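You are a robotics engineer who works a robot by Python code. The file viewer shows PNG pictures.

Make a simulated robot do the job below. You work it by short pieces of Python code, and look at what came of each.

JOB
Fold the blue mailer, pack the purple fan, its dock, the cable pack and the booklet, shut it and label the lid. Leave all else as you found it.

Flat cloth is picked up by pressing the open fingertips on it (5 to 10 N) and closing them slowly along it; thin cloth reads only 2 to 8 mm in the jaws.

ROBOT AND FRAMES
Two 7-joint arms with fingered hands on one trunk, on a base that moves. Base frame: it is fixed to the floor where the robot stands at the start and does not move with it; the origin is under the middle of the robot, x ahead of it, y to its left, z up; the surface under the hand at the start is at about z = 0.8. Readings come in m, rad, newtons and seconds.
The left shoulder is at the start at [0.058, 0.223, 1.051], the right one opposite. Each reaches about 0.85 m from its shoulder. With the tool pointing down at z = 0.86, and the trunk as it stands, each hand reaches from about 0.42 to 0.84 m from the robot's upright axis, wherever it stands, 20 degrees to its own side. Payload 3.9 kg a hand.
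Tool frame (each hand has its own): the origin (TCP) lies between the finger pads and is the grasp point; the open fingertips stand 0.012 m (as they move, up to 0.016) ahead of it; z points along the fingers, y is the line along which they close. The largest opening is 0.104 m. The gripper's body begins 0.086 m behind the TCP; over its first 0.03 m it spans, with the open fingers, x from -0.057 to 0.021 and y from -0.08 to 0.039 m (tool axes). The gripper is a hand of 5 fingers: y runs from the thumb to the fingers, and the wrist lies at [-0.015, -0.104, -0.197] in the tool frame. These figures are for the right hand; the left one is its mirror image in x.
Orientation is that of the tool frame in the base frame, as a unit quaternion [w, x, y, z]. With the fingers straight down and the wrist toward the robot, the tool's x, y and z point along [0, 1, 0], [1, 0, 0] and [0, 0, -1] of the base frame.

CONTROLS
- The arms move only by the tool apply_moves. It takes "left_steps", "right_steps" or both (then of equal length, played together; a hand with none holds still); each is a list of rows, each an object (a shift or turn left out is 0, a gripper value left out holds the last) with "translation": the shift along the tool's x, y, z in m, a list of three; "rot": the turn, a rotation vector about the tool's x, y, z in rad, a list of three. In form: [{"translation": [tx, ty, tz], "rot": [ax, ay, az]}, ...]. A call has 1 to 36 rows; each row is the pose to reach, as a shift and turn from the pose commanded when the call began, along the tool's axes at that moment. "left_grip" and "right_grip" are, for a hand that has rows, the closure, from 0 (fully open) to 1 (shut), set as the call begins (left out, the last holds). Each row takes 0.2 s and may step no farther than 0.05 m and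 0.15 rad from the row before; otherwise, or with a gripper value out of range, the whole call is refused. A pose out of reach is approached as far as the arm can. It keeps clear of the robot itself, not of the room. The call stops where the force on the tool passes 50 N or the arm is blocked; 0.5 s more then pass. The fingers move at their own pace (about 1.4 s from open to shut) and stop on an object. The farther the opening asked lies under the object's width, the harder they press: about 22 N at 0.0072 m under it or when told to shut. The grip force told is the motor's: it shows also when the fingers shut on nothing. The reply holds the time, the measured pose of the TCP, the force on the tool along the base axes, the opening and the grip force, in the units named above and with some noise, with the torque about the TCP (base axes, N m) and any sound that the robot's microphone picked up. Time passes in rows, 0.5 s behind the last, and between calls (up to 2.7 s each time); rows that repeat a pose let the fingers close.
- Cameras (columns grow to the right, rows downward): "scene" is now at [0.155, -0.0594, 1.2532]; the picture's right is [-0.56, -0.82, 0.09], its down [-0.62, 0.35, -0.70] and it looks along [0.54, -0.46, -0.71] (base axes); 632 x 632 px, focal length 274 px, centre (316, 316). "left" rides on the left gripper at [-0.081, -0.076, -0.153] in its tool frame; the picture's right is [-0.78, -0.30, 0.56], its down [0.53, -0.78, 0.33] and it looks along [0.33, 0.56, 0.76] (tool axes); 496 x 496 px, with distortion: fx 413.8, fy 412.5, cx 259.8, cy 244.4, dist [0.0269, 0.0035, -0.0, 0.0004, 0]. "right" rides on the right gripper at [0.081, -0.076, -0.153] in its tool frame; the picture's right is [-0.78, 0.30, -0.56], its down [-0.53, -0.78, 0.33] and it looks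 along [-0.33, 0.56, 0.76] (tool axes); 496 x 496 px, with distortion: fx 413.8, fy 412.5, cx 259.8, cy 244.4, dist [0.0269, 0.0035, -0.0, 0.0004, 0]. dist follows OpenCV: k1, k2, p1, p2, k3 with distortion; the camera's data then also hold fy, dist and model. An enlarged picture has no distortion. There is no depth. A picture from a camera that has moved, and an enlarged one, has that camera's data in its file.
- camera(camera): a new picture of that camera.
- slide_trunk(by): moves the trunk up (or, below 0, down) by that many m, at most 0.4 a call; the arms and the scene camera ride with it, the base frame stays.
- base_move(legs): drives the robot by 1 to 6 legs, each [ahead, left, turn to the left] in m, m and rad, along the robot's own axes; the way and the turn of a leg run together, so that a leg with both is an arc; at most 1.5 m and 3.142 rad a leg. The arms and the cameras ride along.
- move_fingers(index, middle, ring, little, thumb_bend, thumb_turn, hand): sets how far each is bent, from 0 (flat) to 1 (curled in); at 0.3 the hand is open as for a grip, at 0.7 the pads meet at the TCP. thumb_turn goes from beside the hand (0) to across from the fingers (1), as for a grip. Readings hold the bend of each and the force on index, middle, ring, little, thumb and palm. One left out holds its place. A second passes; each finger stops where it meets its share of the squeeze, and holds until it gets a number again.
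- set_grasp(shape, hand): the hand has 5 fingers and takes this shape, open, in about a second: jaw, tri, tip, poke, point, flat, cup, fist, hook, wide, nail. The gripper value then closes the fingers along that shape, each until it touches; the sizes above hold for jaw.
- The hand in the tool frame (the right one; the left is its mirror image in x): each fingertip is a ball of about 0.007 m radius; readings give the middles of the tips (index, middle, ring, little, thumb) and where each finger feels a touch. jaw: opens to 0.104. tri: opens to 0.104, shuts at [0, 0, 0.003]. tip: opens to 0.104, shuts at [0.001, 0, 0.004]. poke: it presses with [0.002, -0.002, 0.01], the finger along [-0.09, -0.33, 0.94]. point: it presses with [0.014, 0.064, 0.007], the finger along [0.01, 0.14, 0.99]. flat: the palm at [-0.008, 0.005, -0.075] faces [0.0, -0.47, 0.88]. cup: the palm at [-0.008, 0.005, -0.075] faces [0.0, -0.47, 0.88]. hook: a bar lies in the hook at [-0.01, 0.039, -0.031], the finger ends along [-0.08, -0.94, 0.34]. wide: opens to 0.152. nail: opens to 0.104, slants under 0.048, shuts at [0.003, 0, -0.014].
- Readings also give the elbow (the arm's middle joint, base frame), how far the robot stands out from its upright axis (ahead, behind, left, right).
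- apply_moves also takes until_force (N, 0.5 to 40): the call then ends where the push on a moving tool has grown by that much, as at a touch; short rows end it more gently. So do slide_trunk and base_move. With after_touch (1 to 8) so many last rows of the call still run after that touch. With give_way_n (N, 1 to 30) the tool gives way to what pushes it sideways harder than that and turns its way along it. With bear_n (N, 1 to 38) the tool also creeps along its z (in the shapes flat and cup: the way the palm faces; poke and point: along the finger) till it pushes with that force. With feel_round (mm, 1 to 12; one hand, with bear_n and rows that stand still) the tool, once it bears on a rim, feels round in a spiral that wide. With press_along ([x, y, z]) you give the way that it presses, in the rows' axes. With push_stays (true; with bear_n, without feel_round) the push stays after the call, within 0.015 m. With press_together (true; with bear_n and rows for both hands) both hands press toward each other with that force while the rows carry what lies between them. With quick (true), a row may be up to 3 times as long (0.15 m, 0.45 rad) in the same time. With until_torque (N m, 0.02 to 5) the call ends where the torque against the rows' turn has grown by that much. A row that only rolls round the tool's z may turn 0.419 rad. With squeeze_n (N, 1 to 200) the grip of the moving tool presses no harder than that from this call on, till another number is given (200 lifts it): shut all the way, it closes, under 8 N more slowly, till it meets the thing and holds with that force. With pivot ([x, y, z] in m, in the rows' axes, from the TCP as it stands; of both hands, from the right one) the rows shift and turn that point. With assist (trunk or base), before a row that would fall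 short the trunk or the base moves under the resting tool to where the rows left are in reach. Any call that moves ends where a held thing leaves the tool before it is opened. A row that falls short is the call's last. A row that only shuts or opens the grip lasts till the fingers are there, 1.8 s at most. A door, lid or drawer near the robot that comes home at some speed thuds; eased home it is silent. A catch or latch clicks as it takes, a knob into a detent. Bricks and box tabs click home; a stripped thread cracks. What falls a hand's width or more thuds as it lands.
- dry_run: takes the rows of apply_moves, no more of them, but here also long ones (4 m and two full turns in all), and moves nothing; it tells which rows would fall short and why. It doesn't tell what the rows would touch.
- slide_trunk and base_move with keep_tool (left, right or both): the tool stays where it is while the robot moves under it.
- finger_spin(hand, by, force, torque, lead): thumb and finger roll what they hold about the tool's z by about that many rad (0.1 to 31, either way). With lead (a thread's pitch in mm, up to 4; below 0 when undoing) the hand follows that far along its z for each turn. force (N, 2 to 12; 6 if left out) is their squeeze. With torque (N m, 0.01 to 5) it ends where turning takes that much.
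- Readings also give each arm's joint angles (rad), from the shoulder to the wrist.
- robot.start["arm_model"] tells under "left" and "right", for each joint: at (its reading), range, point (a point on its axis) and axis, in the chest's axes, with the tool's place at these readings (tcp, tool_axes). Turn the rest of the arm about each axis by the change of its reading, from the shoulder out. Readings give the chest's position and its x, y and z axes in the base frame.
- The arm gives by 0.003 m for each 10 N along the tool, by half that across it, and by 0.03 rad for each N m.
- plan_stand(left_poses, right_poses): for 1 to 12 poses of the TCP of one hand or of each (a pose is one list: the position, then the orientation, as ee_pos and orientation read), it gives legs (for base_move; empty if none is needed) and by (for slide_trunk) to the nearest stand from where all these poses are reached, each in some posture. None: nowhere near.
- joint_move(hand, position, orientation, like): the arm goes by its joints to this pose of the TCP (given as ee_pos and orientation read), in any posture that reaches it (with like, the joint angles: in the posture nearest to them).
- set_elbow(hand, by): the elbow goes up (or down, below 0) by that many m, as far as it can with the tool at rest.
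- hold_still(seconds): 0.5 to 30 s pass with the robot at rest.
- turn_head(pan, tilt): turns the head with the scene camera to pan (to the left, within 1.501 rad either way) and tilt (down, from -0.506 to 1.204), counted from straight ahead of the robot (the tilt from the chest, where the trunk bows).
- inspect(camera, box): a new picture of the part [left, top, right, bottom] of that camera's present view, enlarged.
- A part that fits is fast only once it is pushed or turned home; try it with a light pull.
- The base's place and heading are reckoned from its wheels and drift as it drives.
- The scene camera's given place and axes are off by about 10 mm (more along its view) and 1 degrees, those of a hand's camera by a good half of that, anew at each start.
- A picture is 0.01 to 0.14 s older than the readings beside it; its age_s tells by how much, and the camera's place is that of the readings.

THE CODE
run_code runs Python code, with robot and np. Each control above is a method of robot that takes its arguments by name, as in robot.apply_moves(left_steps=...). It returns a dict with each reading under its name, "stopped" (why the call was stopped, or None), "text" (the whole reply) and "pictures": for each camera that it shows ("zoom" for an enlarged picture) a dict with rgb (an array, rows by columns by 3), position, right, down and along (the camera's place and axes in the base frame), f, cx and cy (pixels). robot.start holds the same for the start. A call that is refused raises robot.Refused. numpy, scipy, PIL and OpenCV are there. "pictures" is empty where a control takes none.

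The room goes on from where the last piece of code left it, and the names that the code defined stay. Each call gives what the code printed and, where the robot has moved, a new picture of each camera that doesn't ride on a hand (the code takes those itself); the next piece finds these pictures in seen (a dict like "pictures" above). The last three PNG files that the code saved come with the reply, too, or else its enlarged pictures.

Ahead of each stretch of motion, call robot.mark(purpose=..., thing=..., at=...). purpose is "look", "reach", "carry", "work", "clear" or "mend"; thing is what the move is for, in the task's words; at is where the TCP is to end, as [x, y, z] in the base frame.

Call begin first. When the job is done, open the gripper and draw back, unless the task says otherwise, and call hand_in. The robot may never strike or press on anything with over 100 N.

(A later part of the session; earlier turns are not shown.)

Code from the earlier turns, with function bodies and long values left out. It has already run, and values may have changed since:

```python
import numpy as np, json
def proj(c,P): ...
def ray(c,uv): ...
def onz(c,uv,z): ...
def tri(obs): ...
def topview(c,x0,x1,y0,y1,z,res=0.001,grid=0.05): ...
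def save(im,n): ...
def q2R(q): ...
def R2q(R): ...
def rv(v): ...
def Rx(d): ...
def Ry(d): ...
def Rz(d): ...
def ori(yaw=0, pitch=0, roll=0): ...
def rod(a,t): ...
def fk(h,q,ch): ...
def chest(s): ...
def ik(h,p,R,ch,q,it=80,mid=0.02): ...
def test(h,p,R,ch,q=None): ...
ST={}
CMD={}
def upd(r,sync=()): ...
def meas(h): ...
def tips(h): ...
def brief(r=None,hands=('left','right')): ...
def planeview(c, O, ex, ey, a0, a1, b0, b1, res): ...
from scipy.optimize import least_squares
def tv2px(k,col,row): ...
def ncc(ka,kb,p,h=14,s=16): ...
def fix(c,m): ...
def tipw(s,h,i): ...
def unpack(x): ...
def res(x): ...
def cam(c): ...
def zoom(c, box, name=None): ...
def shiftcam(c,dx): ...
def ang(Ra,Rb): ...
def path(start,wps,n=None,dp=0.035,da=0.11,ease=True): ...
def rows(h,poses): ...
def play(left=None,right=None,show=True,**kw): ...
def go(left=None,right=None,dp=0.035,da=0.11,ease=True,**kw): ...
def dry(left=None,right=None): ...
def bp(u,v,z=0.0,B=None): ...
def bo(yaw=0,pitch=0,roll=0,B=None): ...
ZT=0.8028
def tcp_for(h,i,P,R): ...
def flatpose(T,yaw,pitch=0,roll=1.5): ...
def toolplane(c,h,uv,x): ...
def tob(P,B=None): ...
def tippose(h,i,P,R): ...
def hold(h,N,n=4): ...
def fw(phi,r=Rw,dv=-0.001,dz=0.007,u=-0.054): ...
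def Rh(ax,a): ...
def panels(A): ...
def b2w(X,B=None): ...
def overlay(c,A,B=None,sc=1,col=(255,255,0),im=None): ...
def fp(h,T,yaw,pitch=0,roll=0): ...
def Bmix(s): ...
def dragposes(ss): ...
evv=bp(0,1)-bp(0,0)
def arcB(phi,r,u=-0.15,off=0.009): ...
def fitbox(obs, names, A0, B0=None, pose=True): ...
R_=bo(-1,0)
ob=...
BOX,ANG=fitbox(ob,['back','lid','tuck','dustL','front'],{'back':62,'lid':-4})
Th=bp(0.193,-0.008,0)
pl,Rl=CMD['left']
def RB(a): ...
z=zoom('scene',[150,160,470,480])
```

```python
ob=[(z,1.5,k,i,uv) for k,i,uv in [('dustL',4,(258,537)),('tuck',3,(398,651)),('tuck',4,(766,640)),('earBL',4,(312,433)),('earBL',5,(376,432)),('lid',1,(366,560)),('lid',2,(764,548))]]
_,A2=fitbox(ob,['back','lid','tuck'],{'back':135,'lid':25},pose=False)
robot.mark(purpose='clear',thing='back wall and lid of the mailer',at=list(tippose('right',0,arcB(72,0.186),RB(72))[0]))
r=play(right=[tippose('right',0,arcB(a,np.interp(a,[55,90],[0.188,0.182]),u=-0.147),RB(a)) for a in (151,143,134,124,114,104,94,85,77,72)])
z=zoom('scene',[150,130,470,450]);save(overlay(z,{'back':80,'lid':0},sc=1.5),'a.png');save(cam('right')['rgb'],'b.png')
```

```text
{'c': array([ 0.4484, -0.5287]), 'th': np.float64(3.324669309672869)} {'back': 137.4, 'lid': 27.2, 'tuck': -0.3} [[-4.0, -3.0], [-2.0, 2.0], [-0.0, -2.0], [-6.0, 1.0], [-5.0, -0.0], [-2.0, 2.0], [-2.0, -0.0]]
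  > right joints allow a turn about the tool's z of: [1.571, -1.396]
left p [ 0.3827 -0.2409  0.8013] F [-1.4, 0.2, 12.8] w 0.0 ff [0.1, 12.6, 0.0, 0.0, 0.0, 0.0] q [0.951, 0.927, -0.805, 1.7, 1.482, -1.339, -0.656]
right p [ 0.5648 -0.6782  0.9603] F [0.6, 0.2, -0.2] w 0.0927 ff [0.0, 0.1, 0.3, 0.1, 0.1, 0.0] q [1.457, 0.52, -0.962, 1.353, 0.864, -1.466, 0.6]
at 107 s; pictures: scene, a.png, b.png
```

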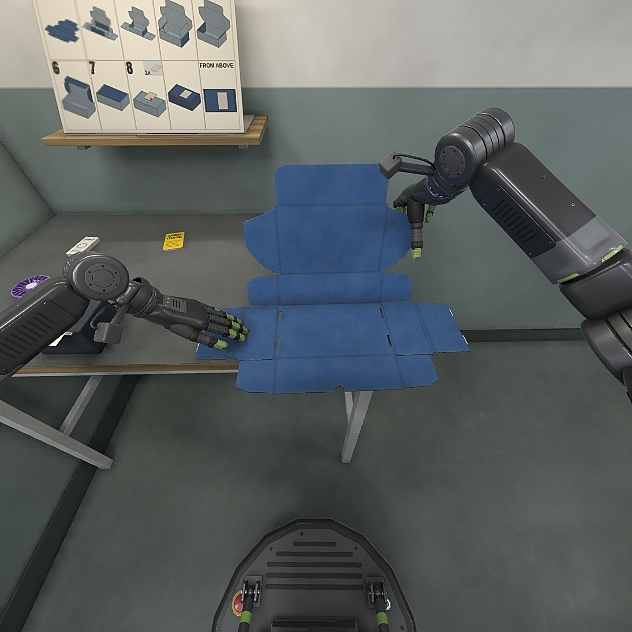

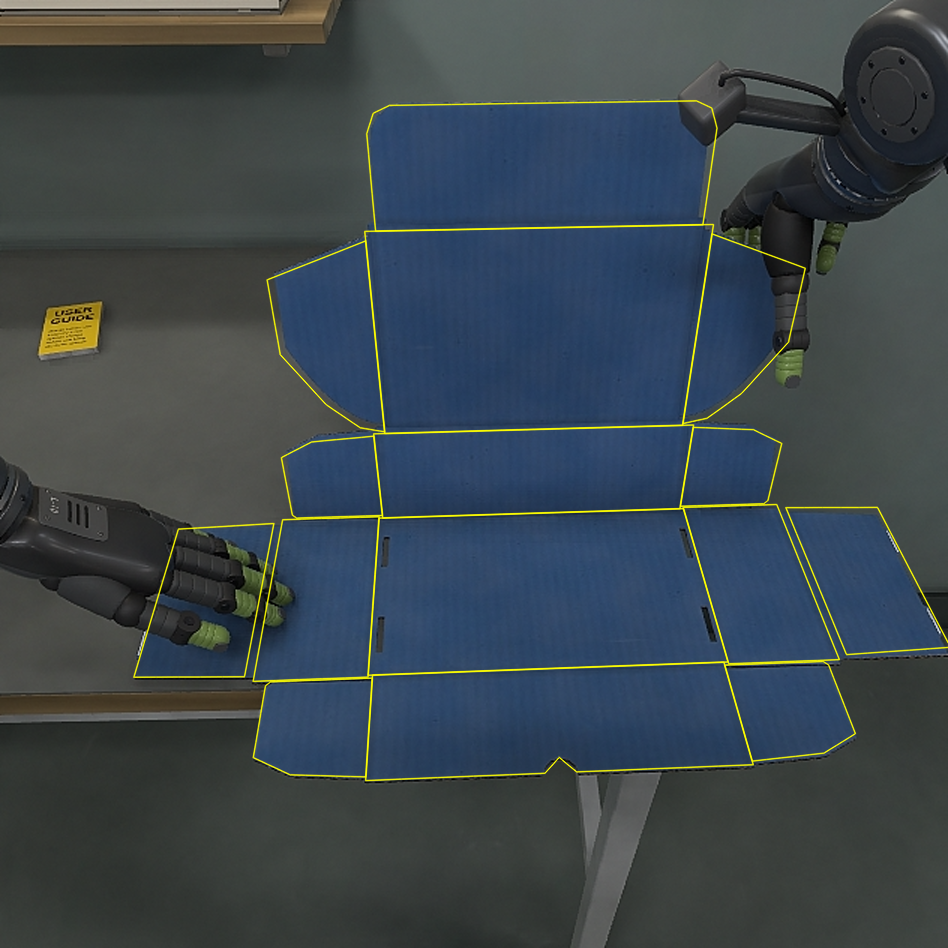

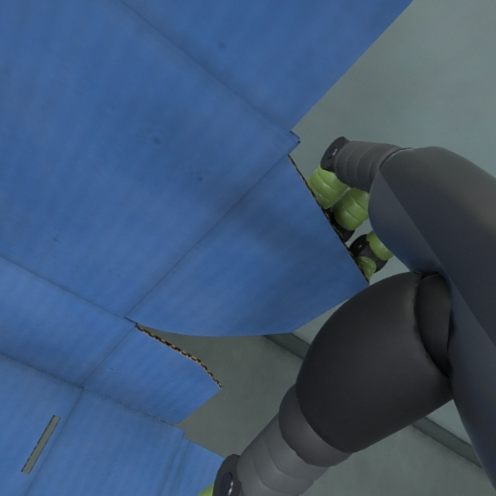

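```python
thn=np.array([0.001,-0.0272,-0.0155])
def tp(P,R,t): return (np.array(P)-R@np.array(t),R)
Rf=bo(25,22)
W=[tippose('right',0,bp(-0.175,0.165,0.195),bo(0,0)),tippose('right',0,bp(-0.235,0.14,0.225),bo(4,0)),tippose('right',0,bp(-0.23,0.0,0.2),bo(14,8)),tp(bp(-0.06,-0.17,0.10),Rf,thn),tp(bp(0.03,-0.185,0.04),Rf,thn)]
dry(right=W+[tp(bp(0.035,-0.18,-0.014),Rf,thn),tp(bp(0.035,-0.14,-0.014),Rf,thn),tp(bp(0.035,-0.035,0.05),Rf,thn)])
```

```text
right hand would fall short: row 4, 5 (row 4: joint 4 at its end (1 is at the shoulder); short by 0.017 m and 0.017 rad; another posture of the arm reaches the last pose; with assist the robot looks for a place from which the rows are in reach)
right fingertips at the last pose, as now bent (base frame): [[0.456, -0.465, 0.876], [0.47, -0.478, 0.873], [0.473, -0.498, 0.874], [0.468, -0.521, 0.886], [0.377, -0.518, 0.826]]
at 107 s; pictures: scene
```

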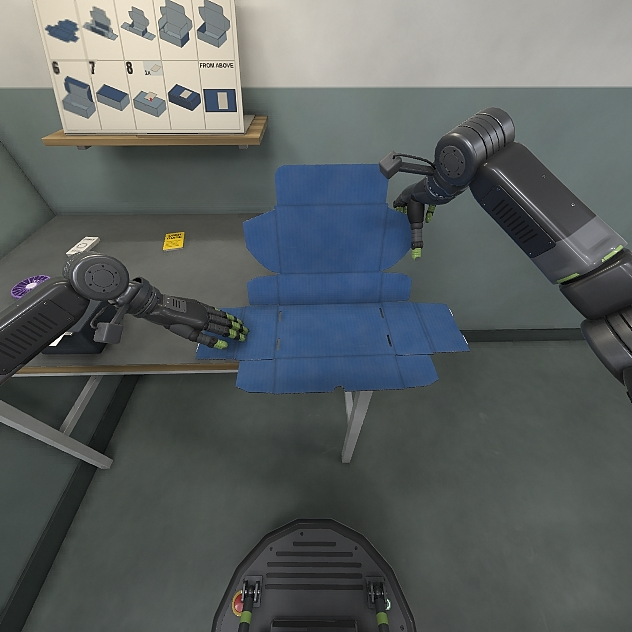

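```python
Rf=bo(25,14)
W=[tippose('right',0,bp(-0.175,0.165,0.195),bo(0,0)),tippose('right',0,bp(-0.235,0.14,0.225),bo(4,0)),tippose('right',0,bp(-0.20,0.0,0.17),bo(14,0)),tp(bp(-0.03,-0.15,0.07),bo(22,8),thn),tp(bp(0.03,-0.178,0.035),Rf,thn)]
r=robot.dry_run(right_steps=rows('right',path(CMD['right'],W+[tp(bp(0.035,-0.175,-0.014),Rf,thn),tp(bp(0.035,-0.14,-0.014),Rf,thn),tp(bp(0.035,-0.035,0.05),Rf,thn)],30)));print(r['text'])
```

```text
every row is in reach
right fingertips at the last pose, as now bent (base frame): [[0.459, -0.463, 0.868], [0.472, -0.477, 0.864], [0.475, -0.497, 0.867], [0.471, -0.519, 0.88], [0.374, -0.519, 0.832]]
at 107 s; pictures: scene
```

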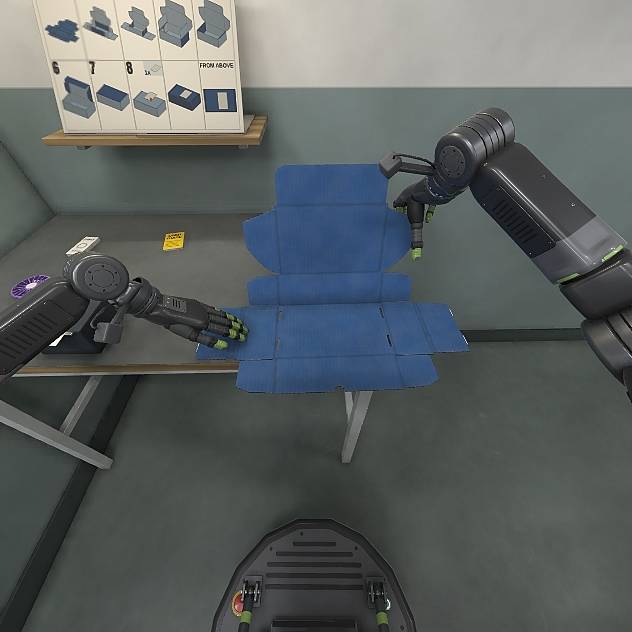

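```python
robot.mark(purpose='reach',thing='front wall of the mailer',at=list(tp(bp(0.035,-0.14,-0.014),Rf,thn)[0]))
r=go(right=W[:4],show=False)
z0=zoom('scene',[150,130,470,450])
r=upd(robot.set_grasp(shape='nail',hand='right'))
pl,Rl=CMD['left']
r=go(right=[tp(bp(0.035,-0.18,0.035),Rf,thn)],left=[(pl+evv*0.015+[0,0,0.008],Rl),(pl+evv*0.034+[0,0,0.004],Rl)],right_grip=0.62,dp=0.018,show=False)
r=upd(robot.move_fingers(index=0.95,hand='right'))
r=hold('left',12,5)
print(ST['right_fingertips'],tob(tips('left')))
z=zoom('scene',[150,130,470,450]);save(np.hstack([overlay(z0,{'back':72,'lid':-3},sc=1.25),overlay(z,{'back':72,'lid':-3},sc=1.25)]),'a.png')
```

```text
> left joints allow a turn about the tool's z of: [2.269, -3.491]
left p [ 0.4162 -0.2381  0.8002] F [-1.7, 3.2, 13.3] w 0.0 ff [0.0, 12.8, 0.0, 0.0, 0.0, 0.0] q [1.012, 0.838, -0.819, 1.545, 1.466, -1.37, -0.726]
right p [ 0.2934 -0.4933  0.8307] F [0.6, 0.3, -0.2] w 0.0228 ff [0.1, 0.0, 0.0, 0.0, 0.0, 0.0] q [0.918, 0.524, -1.225, 2.354, 0.246, -1.485, 1.0]
[[0.0046, -0.0113, -0.0492], [-0.0088, -0.0043, -0.0468], [-0.025, -0.0068, -0.0563], [-0.0373, -0.008, -0.0609], [0.0001, -0.0279, -0.0156]] [[ 0.1948  0.0023  0.0085]
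 [ 0.1902  0.0276  0.0052]
 [ 0.2058  0.0457  0.0083]
 [ 0.2353  0.06    0.0206]
 [ 0.2218 -0.036   0.0371]]
at 117 s; pictures: scene, a.png
```

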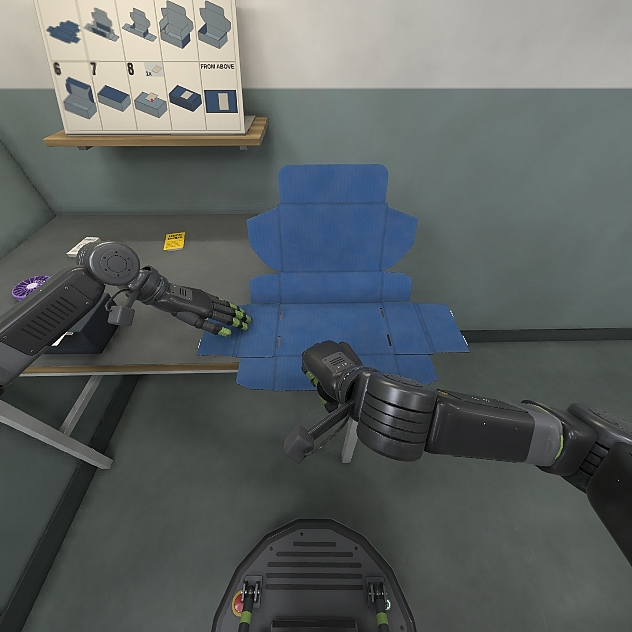

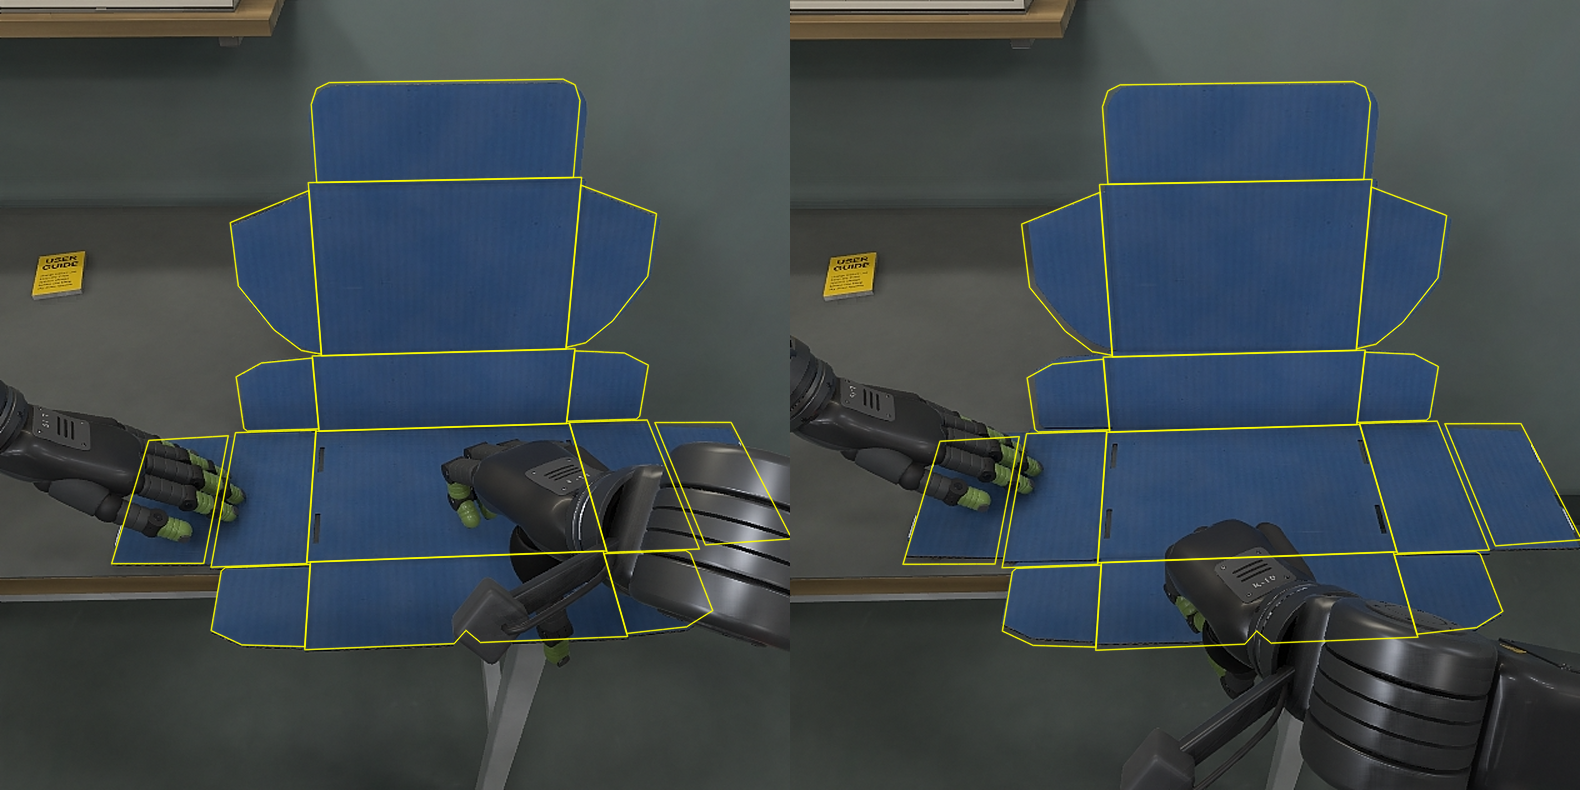

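```python
from scipy.ndimage import map_coordinates, gaussian_filter
def autofit(cams,names,A0,B0=None,pose=True,rng=(10,6,3),skip=(),quiet=False):
    B=dict(B0 or BOX);A=dict(A0)
    Bl=[gaussian_filter((c['rgb'][...,2].astype(float)-c['rgb'][...,0])/(c['rgb'].sum(2)/3.+12),0.7) for c in cams]
    for R_ in rng:
        P=panels(A);S=[]
        for ci,c in enumerate(cams):
            H,Wd=Bl[ci].shape
            for k,X in P.items():
                if k in skip: continue
                cen=proj(c,bp(*X.mean(0),B=B))
                for i in range(len(X)):
                    a,b=X[i],X[(i+1)%len(X)];L=np.linalg.norm(b-a)
                    if L<0.012: continue
                    for t in (np.arange(int(L/0.008))+0.5)/int(L/0.008):
                        Wp=b2w([a+(b-a)*t,a+(b-a)*(t+0.01)],B)
                        if (Wp[0]-c['position'])@c['along']<0.05: continue
                        p,q=proj(c,Wp);d=q-p;n=np.array([d[1],-d[0]])/(np.linalg.norm(d)+1e-9)
                        if n@(p-cen)<0:n=-n
                        if not(R_+4<p[0]<Wd-R_-5 and R_+4<p[1]<H-R_-5): continue
                        s=np.arange(-R_-2,R_+2.1,0.5);pts=p+s[:,None]*n
                        v=map_coordinates(Bl[ci],[pts[:,1],pts[:,0]],order=1)
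                        if v[:3].mean()<0.6 or v[-3:].mean()>0.3: continue
                        mid=(v[:3].mean()+v[-3:].mean())/2;j=np.argmax(v<mid)
                        S.append((ci,k,i,t,p+n*(s[j-1]+0.5*(v[j-1]-mid)/(v[j-1]-v[j])),n))
        if len(S)<8: print('few edges');return B,A
        Bs,As=dict(B),dict(A)
        def un(x):
            A_=dict(As);A_.update(dict(zip(names,x[3:])));return {'c':Bs['c']+x[:2]*0.01*pose,'th':Bs['th']+x[2]*pose},A_
        def f(x):
            B_,A_=un(x);P=panels(A_)
            X=np.array([P[k][i]*(1-t)+P[k][(i+1)%len(P[k])]*t for ci,k,i,t,p,n in S]);t_=np.radians(B_['th'])
            Wp=np.c_[B_['c'][0]+X[:,1]*np.cos(t_)-X[:,0]*np.sin(t_),B_['c'][1]+X[:,1]*np.sin(t_)+X[:,0]*np.cos(t_),ZT+X[:,2]]
            o=np.zeros(len(S));ci=np.array([s[0] for s in S]);PP=np.array([s[4] for s in S]);NN=np.array([s[5] for s in S])
            for j,c in enumerate(cams):
                m=ci==j
                if m.any(): o[m]=((proj(c,Wp[m])-PP[m])*NN[m]).sum(1)
            return np.r_[o,x[:3]*0.2,(x[3:]-x0[3:])*0.05]
        x0=np.r_[0,0,0,[As.get(n,0.) for n in names]].astype(float)
        so=least_squares(f,x0,loss='cauchy',f_scale=max(0.8,R_/4));B,A=un(so.x)
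    if not quiet: print({'c':B['c'],'th':round(float(B['th']),2)},{k:round(float(v),1) for k,v in A.items()},len(S),'med',round(float(np.median(np.abs(so.fun[:len(S)]))),2))
    return B,A
BOX,ANG=autofit([z],['back','lid','tuck','dustL','dustR','earBL','earBR','sideR'],{'back':72,'lid':-3})
save(overlay(z,ANG,sc=1.5),'a.png')
evv=bp(0,1)-bp(0,0);euu=bp(1,0)-bp(0,0)
print(tob(tips('right')))
```

```text
{'c': array([ 0.4506, -0.5292]), 'th': 2.09} {'back': 67.5, 'lid': 9.7, 'tuck': -15.8, 'dustL': -3.7, 'dustR': -2.4, 'earBL': -3.9, 'earBR': -2.1, 'sideR': -1.7} 187 med 0.45
[[ 0.0357 -0.1784  0.0729]
 [ 0.0269 -0.1659  0.0723]
 [ 0.0103 -0.163   0.0809]
 [-0.0018 -0.1596  0.085 ]
 [ 0.0281 -0.1836  0.0363]]
at 117 s; pictures: a.png
```

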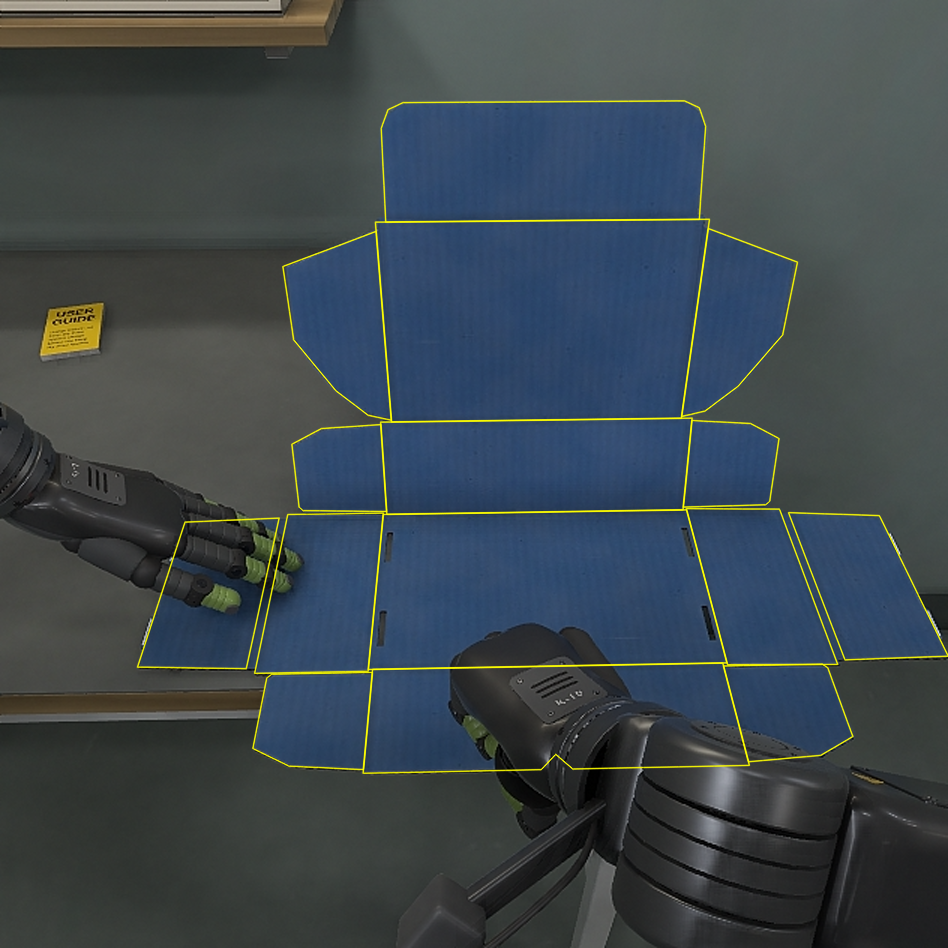

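```python
thn=np.array(ST['right_fingertips'][4])
def arcF(phi,r=0.061,u=0.035,off=0.009):
    a=np.radians(phi);return bp(u,-0.0765-r*np.cos(a)-off*np.sin(a),r*np.sin(a)-off*np.cos(a))
robot.mark(purpose='reach',thing='front wall of the mailer',at=list(tp(bp(0.035,-0.139,-0.012),Rf,thn)[0]))
r=go(right=[tp(bp(0.034,-0.174,0.0),Rf,thn),tp(bp(0.035,-0.163,-0.013),Rf,thn),tp(bp(0.035,-0.139,-0.013),Rf,thn)],dp=0.016,show=False)
print(ST['right_finger forces'])
robot.mark(purpose='work',thing='front wall of the mailer',at=list(tp(arcF(130),Rf,thn)[0]))
r=play(right=[tp(arcF(a),Rf,thn) for a in (8,20,33,47,61,75,89,103,115,124,130)])
print(ST.get('right_touch'),tob(tips('right'))[4],tob(arcF(130)))
z=zoom('scene',[150,130,470,450]);A=dict(ANG,front=130);save(overlay(z,A,sc=1.5),'a.png');save(np.hstack([overlay(cam('left'),A),overlay(cam('right'),A)]),'b.png')
```

```text
[0.0, 0.0, 0.1, 0.0, 3.5, 0.0]
  > right joints allow a turn about the tool's z of: [1.222, -3.491]
left p [ 0.4195 -0.2381  0.8036] F [4.9, 3.2, 13.1] w 0.0 ff [0.0, 12.7, 0.0, 0.0, 0.0, 0.1] q [1.014, 0.843, -0.812, 1.552, 1.459, -1.361, -0.7]
right p [ 0.4293 -0.4856  0.8467] F [-7.4, -9.6, -0.1] w 0.0243 ff [0.0, 0.0, 0.1, 0.1, 12.1, 0.0] q [1.089, 0.457, -1.127, 1.913, 0.489, -1.215, 0.794]
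[None, None, None, None, [-0.0034, -0.0419, -0.031]] [ 0.0295 -0.0476  0.0506] [[ 0.035  -0.0442  0.0525]]
at 121 s; pictures: scene, a.png, b.png
```

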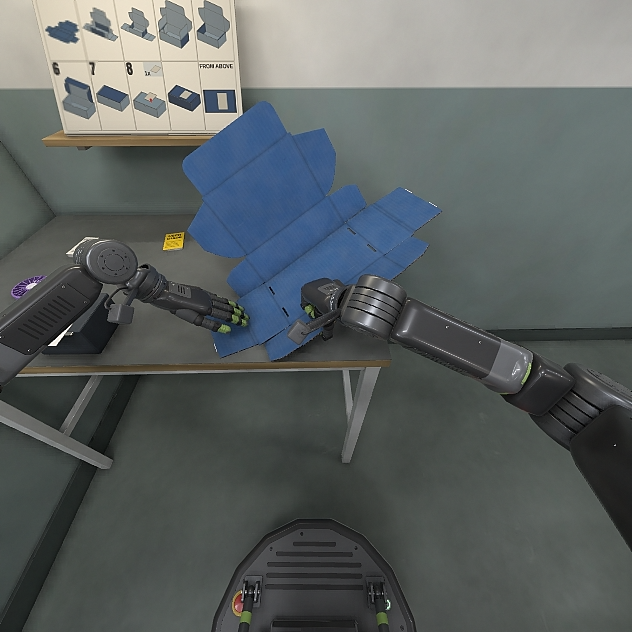

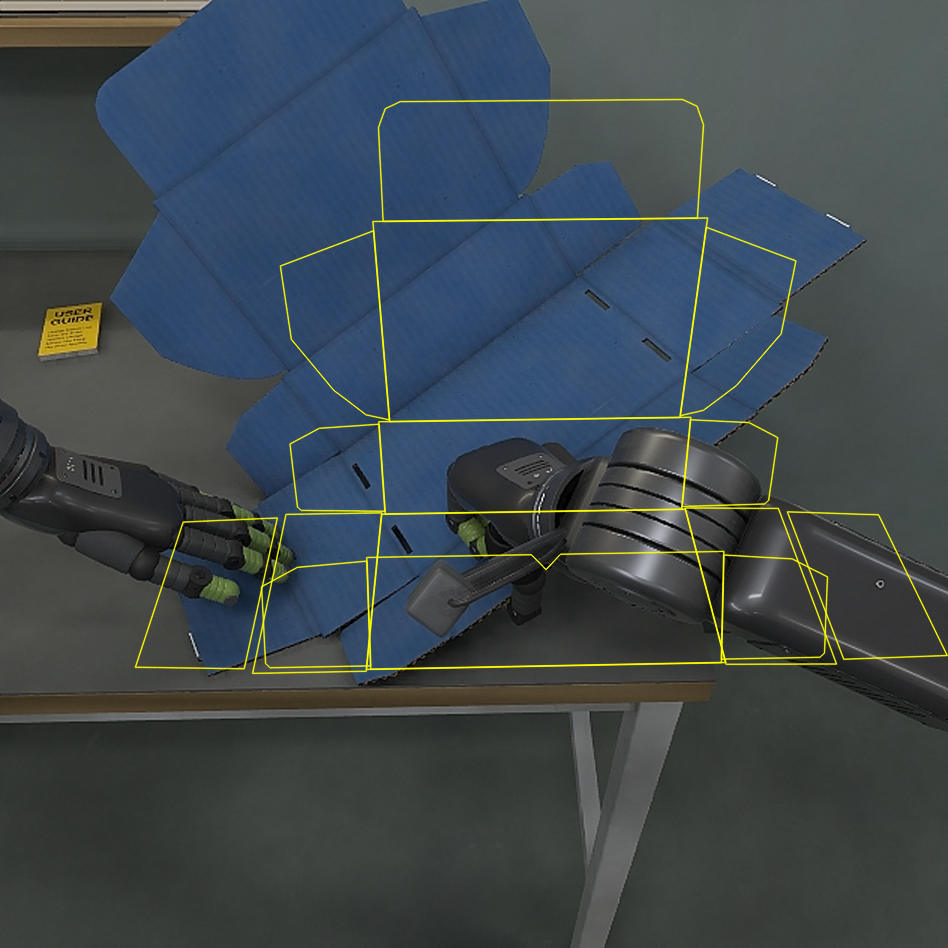

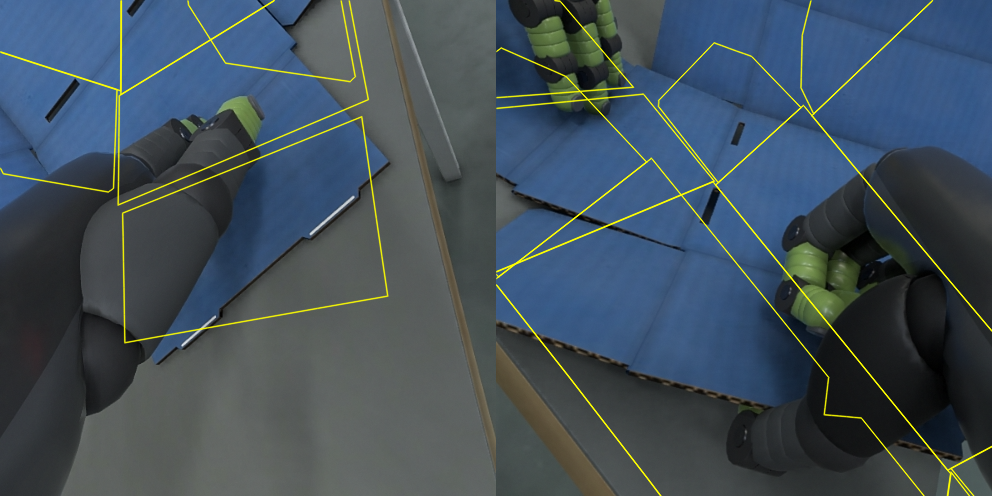

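```python
pr,Rr=meas('right');CMD['right']=(CMD['right'][0],CMD['right'][1])
pc=CMD['right'][0];d=np.array([-0.80,-0.60,0])
robot.mark(purpose='mend',thing='blue mailer',at=list(pr+d*0.01+[0,0,-0.044]))
r=play(right=[(pc+d*a+[0,0,-b],Rf) for a,b in ((0.005,0),(0.010,0.003),(0.013,0.012),(0.015,0.022),(0.016,0.032),(0.016,0.040))])
print(tips('right')[4]-[0,0,ZT],ST.get('right_touch'))
z=zoom('scene',[150,130,470,450]);Rc=cam('right')
B_,A_=autofit([z],['back','lid'],{'back':70,'lid':0},B0={'c':np.array([0.53,-0.50]),'th':25},rng=(30,20,10,5))
save(overlay(z,A_,B_,sc=1.5),'a.png');save(np.hstack([overlay(cam('left'),A_,B_),overlay(Rc,A_,B_)]),'b.png')
```

```text
> right joints allow a turn about the tool's z of: [1.222, -3.665]
left p [ 0.4191 -0.2366  0.8027] F [1.6, 4.5, 11.0] w 0.0 ff [0.0, 12.1, 0.1, 0.0, 0.0, 0.0] q [1.016, 0.841, -0.815, 1.55, 1.461, -1.37, -0.705]
right p [ 0.4195 -0.4936  0.8063] F [0.4, -0.7, -1.7] w 0.0233 ff [0.0, 0.1, 0.1, 0.0, 2.0, 0.0] q [1.011, 0.494, -1.169, 1.925, 0.401, -1.145, 0.829]
[ 0.3927 -0.5076  0.01  ] [None, None, None, None, [0.0013, -0.0264, -0.0208]]
{'c': array([ 0.5691, -0.506 ]), 'th': 28.66} {'back': 71.9, 'lid': -2.2} 109 med 1.81
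at 123 s; pictures: scene, a.png, b.png
```

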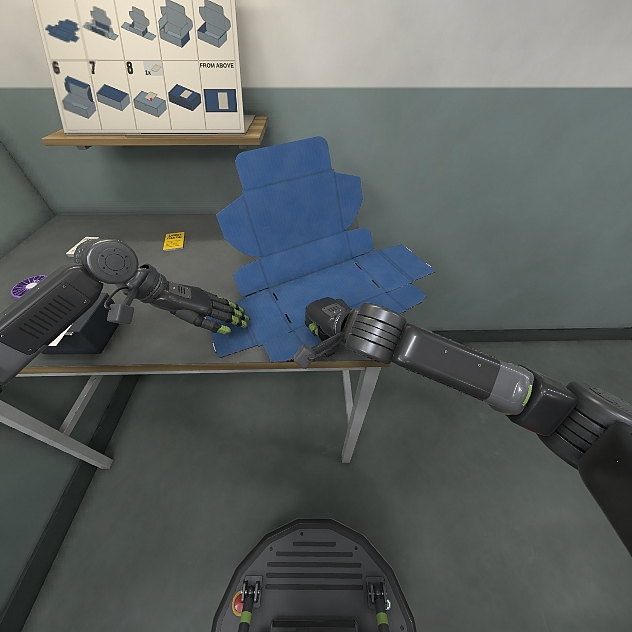

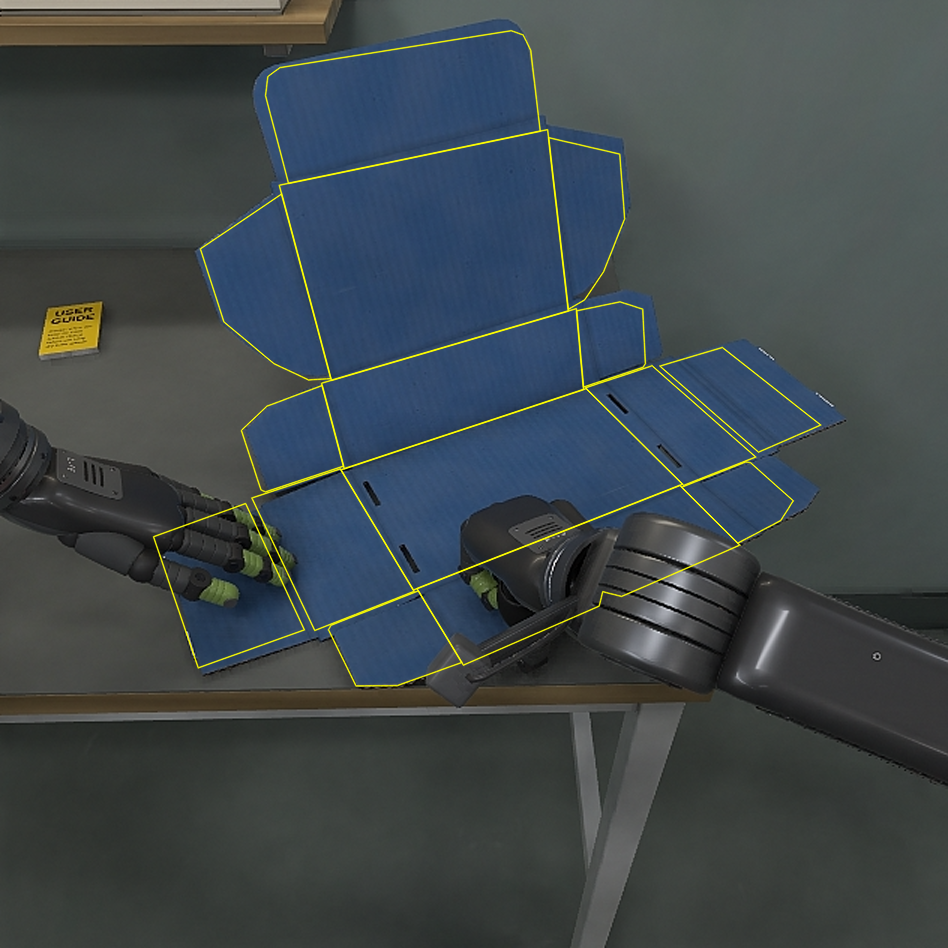

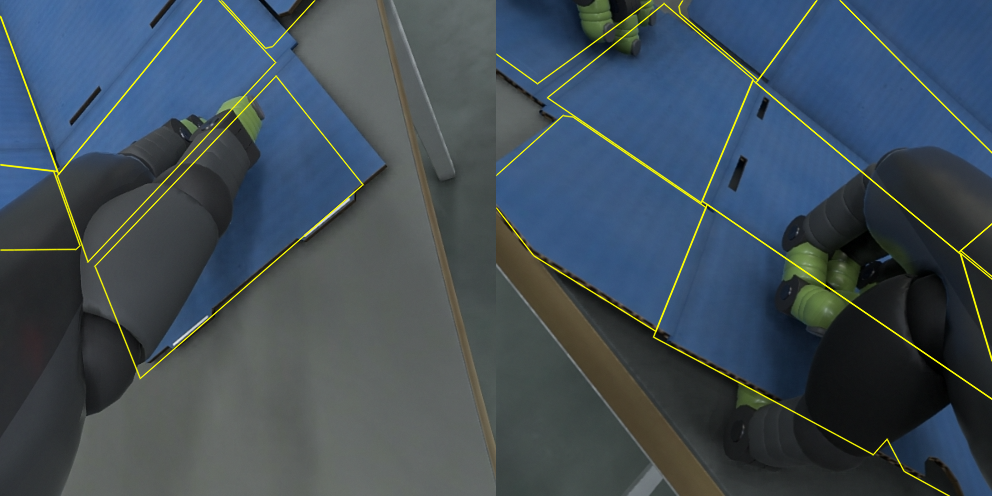

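```python
_panels0=panels
def panels(A):
    P=_panels0(A);t=A.get('tilt',0.0)
    if t:
        R=Rh([0,1,0],t);o=np.array([0.1255,0,0])
        for k in P:
            if k not in('sideL','inL'): P[k]=(P[k]-o)@R.T+o
    return P
print(panels({'tilt':10})['base'])
Lc=cam('left')
B_,A_=autofit([z,Lc,Rc],['back','lid','tilt','front','sideR'],{'back':70,'lid':0,'tilt':6},B0={'c':np.array([0.555,-0.51]),'th':27},rng=(25,15,8,4))
save(overlay(z,A_,B_,sc=1.5),'a.png');save(np.hstack([overlay(Lc,A_,B_,sc=1.5),overlay(Rc,A_,B_,sc=1.5)]),'b.png')
print(tob(tips('right'),B_),tob(tips('left'),B_))
```

```text
[[ 0.1255  0.0765  0.    ]
 [-0.1217  0.0765  0.0436]
 [-0.1217 -0.0765  0.0436]
 [ 0.1255 -0.0765  0.    ]]
{'c': array([ 0.5556, -0.5158]), 'th': 27.68} {'back': 65.2, 'lid': 7.1, 'tilt': 4.1, 'front': 15.5, 'sideR': -2.1} 195 med 0.92
[[ 0.0872 -0.1333  0.0484]
 [ 0.0738 -0.1257  0.0478]
 [ 0.0576 -0.1303  0.0564]
 [ 0.0453 -0.1325  0.0606]
 [ 0.0829 -0.1404  0.01  ]] [[ 0.2143 -0.0133  0.0107]
 [ 0.2036  0.007   0.0036]
 [ 0.2073  0.031   0.0106]
 [ 0.2277  0.0546  0.0226]
 [ 0.2541 -0.0378  0.0395]]
at 123 s; pictures: a.png, b.png
```

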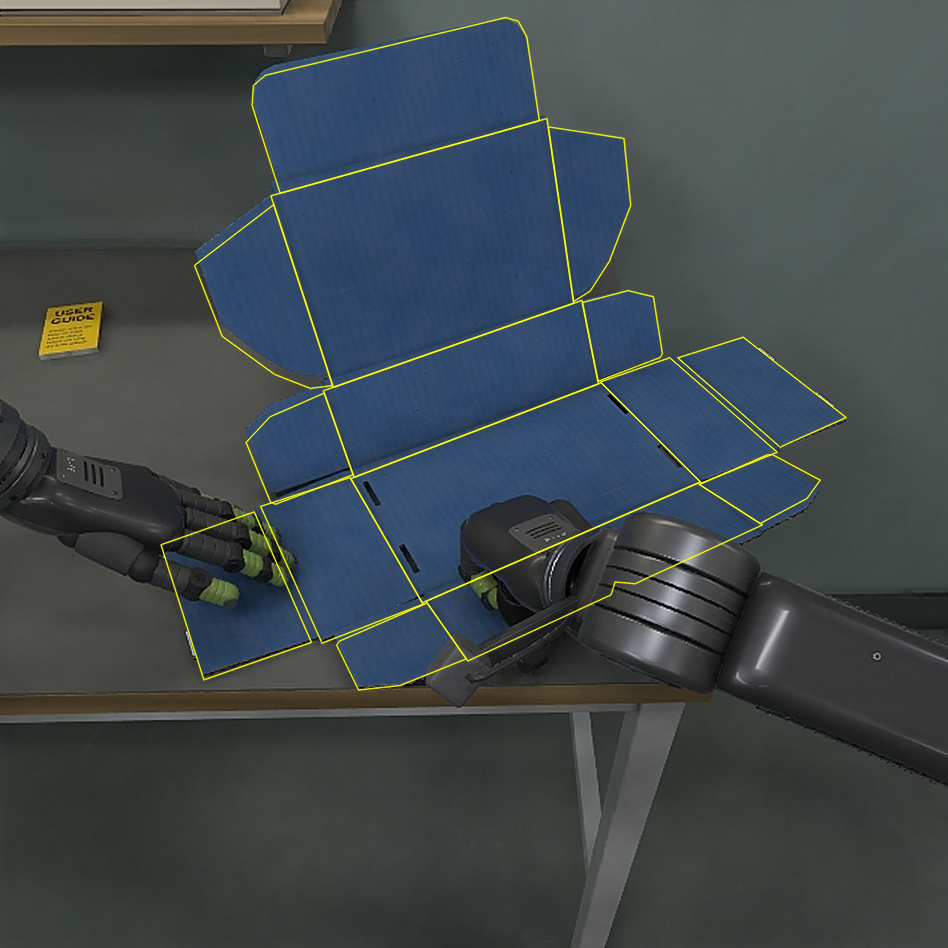

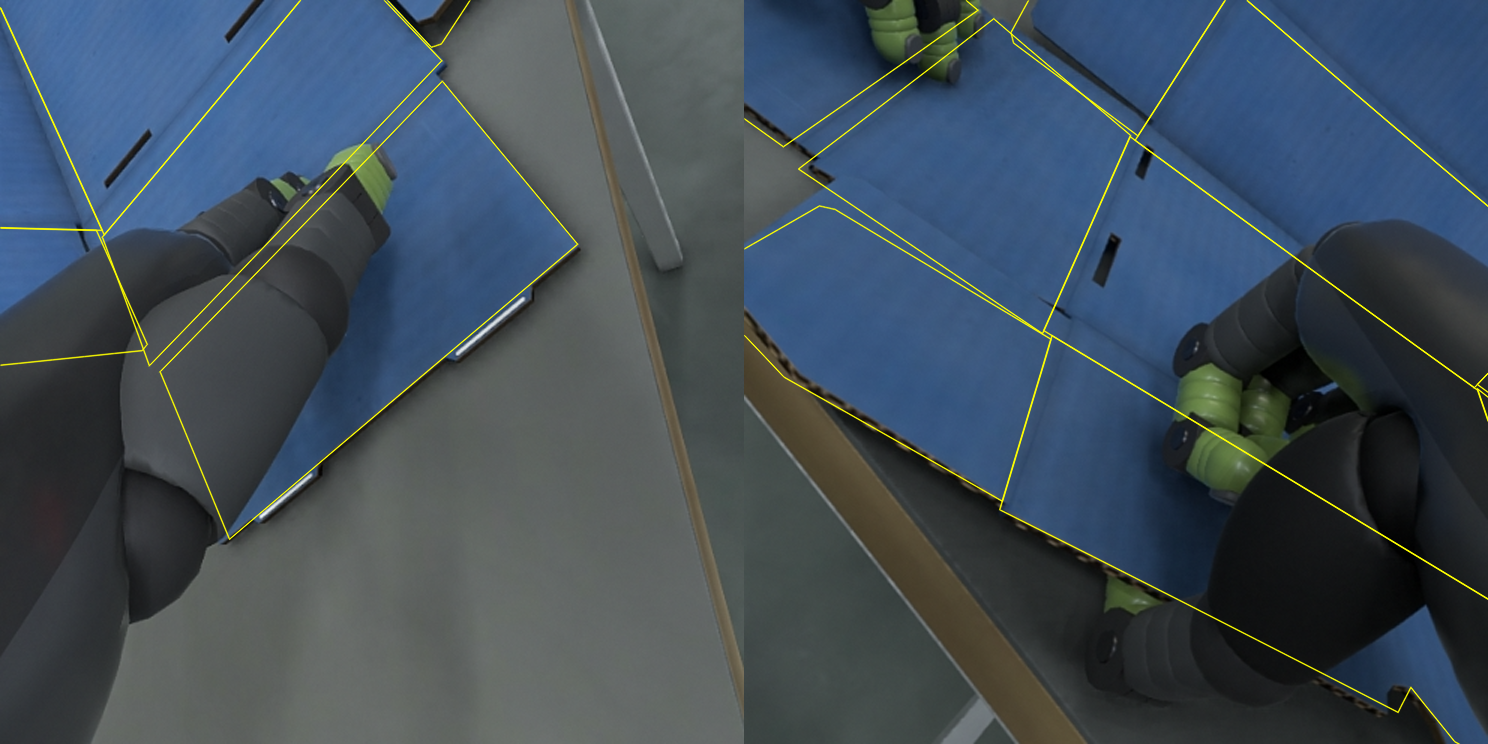

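```python
BOX=B_;ANG={'back':68,'lid':3,'front':15}
pl,Rl=CMD['left']
robot.mark(purpose='mend',thing='blue mailer floor (hold)',at=list(bp(0.14,0.012,0.06)))
r=go(left=[(pl+[0,0.004,0.035],Rl),(bp(0.20,0.012,0.075),bo(-90,0))],show=False)
r=upd(robot.set_grasp(shape='jaw',hand='left'));brief()
z=zoom('scene',[150,130,470,450]);Lc=cam('left');Rc=cam('right')
B_,A_=autofit([z,Lc,Rc],['back','lid','tilt','front','sideR','sideL'],ANG,rng=(20,12,8,4))
save(overlay(z,A_,B_,sc=1.5),'a.png');save(np.hstack([overlay(Lc,A_,B_,sc=1.5),overlay(Rc,A_,B_,sc=1.5)]),'b.png')
print(tob(tips('right'),B_),tob(tips('left'),B_))
```

```text
left OFF by [ 0.0014 -0.0036 -0.0091] 0.057
left p [ 0.4743 -0.3365  0.8687] F [0.6, 0.0, -0.5] w 0.0976 ff [0.0, 0.0, 0.1, 0.1, 0.1, 0.0] q [1.194, 0.6, -0.829, 1.457, 1.358, -1.396, -0.452]
right p [ 0.4196 -0.4938  0.8068] F [0.4, -1.0, -0.5] w 0.023 ff [0.0, 0.1, 0.0, 0.1, 0.1, 0.1] q [1.012, 0.492, -1.168, 1.929, 0.401, -1.152, 0.831]
{'c': array([ 0.5545, -0.5159]), 'th': 26.82} {'back': 52.8, 'lid': 7.2, 'front': 17.0, 'tilt': -0.3, 'sideR': 2.0, 'sideL': 1.0} 200 med 0.68
[[ 0.0846 -0.1334  0.049 ]
 [ 0.0713 -0.1257  0.0484]
 [ 0.055  -0.13    0.0569]
 [ 0.0427 -0.132   0.0611]
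 [ 0.0801 -0.1405  0.0111]] [[ 0.1355  0.004   0.0608]
 [ 0.1362  0.0212  0.0583]
 [ 0.1346  0.0384  0.0634]
 [ 0.1377  0.0542  0.082 ]
 [ 0.2495 -0.0008  0.0653]]
at 126 s; pictures: scene, a.png, b.png
```

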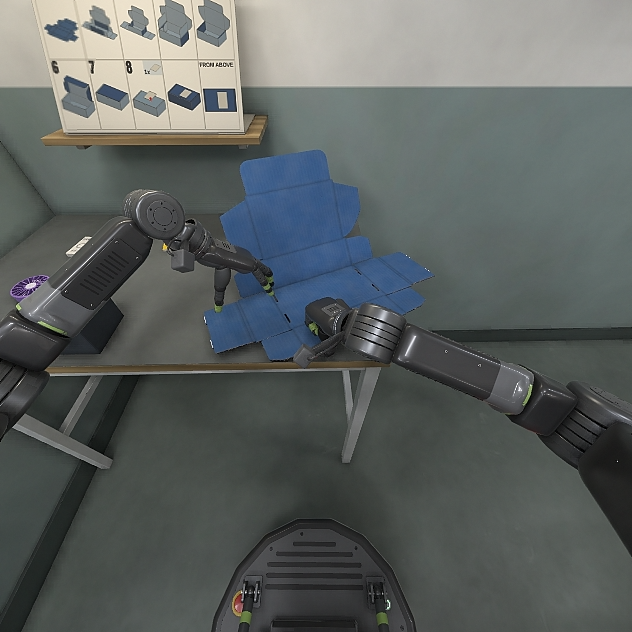

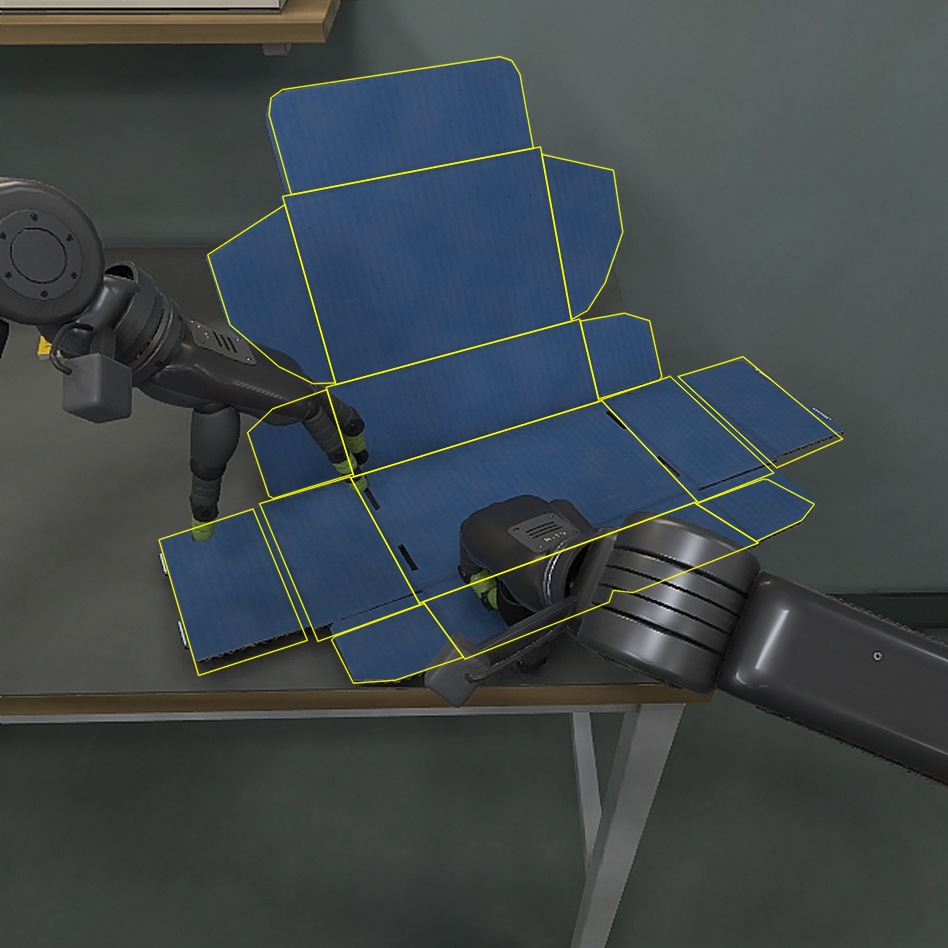

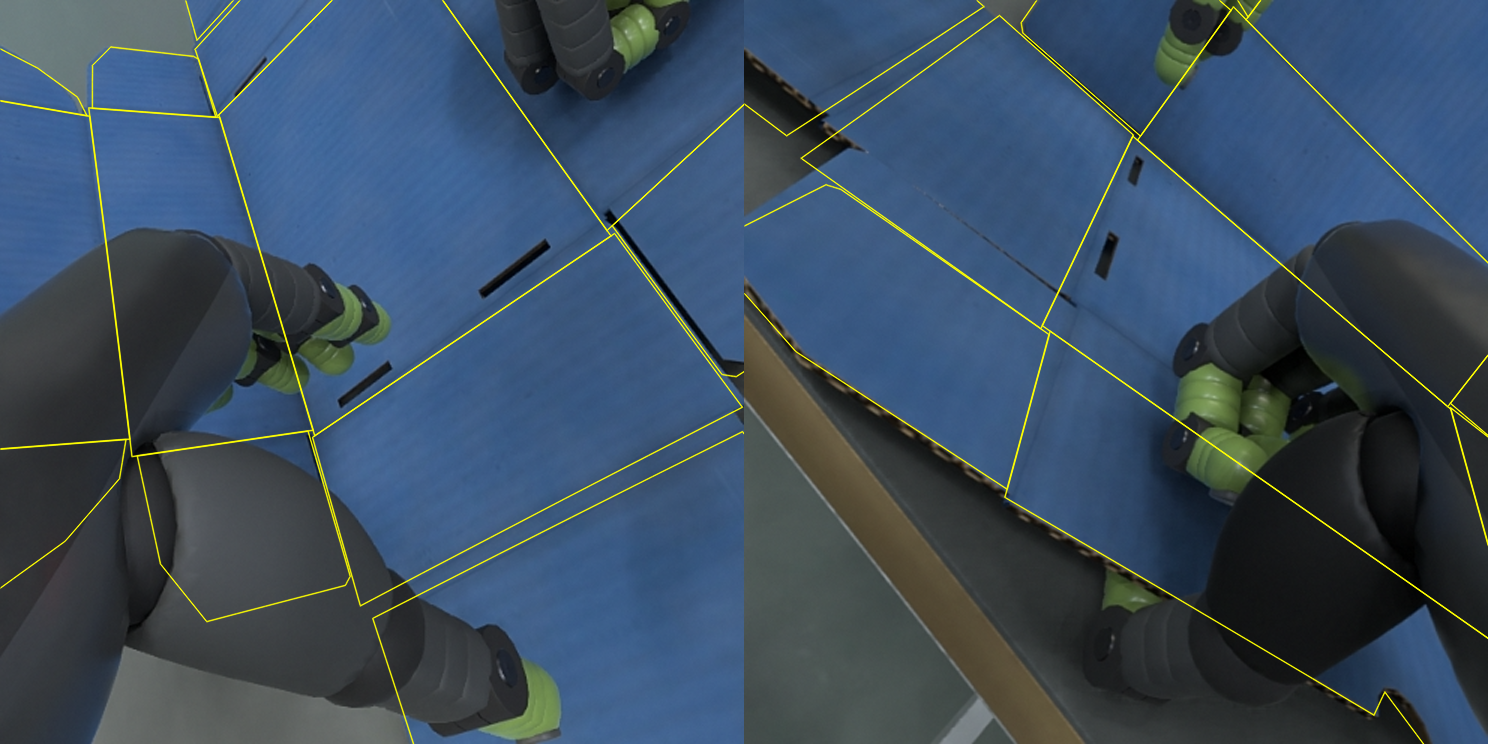

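```python
BOX=B_;evv=bp(0,1)-bp(0,0);euu=bp(1,0)-bp(0,0)
Rl=bo(-90,-1,-1)
robot.mark(purpose='work',thing='blue mailer floor (hold)',at=list(bp(0.055,0.008,0.011)))
r=go(left=[(bp(0.085,0.008,0.05),Rl),(bp(0.055,0.008,0.02),Rl)],show=False)
r=play(left=[(bp(0.055,0.008,0.02-0.003*i),Rl) for i in range(1,8)],until_force=12,show=False)
r=hold('left',18,4)
z=zoom('scene',[150,130,470,450]);Lc=cam('left');Rc=cam('right')
B_,A_=autofit([z,Lc,Rc],['back','lid','front','sideR','sideL'],ANG,rng=(20,12,8,4))
save(overlay(z,A_,B_,sc=1.5),'a.png');save(np.hstack([overlay(Lc,A_,B_,sc=1.5),overlay(Rc,A_,B_,sc=1.5)]),'b.png')
print(tob(tips('right'),B_),tob(tips('left'),B_))
```

```text
> left joints allow a turn about the tool's z of: [0.524, -2.269]
left p [ 0.5382 -0.4628  0.8148] F [-1.1, 3.0, 13.6] w 0.098 ff [0.1, 12.8, 0.1, 0.0, 1.0, 0.0] q [1.244, 0.227, -0.918, 1.007, 1.26, -1.18, -0.569]
right p [ 0.4202 -0.4926  0.8033] F [0.1, 0.0, -5.0] w 0.024 ff [0.0, 0.1, 0.1, 0.0, 3.8, 0.0] q [1.005, 0.494, -1.171, 1.922, 0.393, -1.14, 0.831]
{'c': array([ 0.5541, -0.5158]), 'th': 26.84} {'back': 56.9, 'lid': 5.3, 'front': 15.6, 'sideR': 0.3, 'sideL': 2.6} 222 med 0.77
[[ 0.0851 -0.1321  0.0454]
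 [ 0.0719 -0.1244  0.0448]
 [ 0.0556 -0.1288  0.0533]
 [ 0.0432 -0.1308  0.0575]
 [ 0.0815 -0.1398  0.0074]] [[-0.0033  0.0032  0.01  ]
 [-0.0051  0.022   0.0095]
 [-0.0058  0.0377  0.0132]
 [-0.0025  0.0524  0.0316]
 [ 0.1141  0.0092  0.0097]]
at 131 s; pictures: scene, a.png, b.png
```

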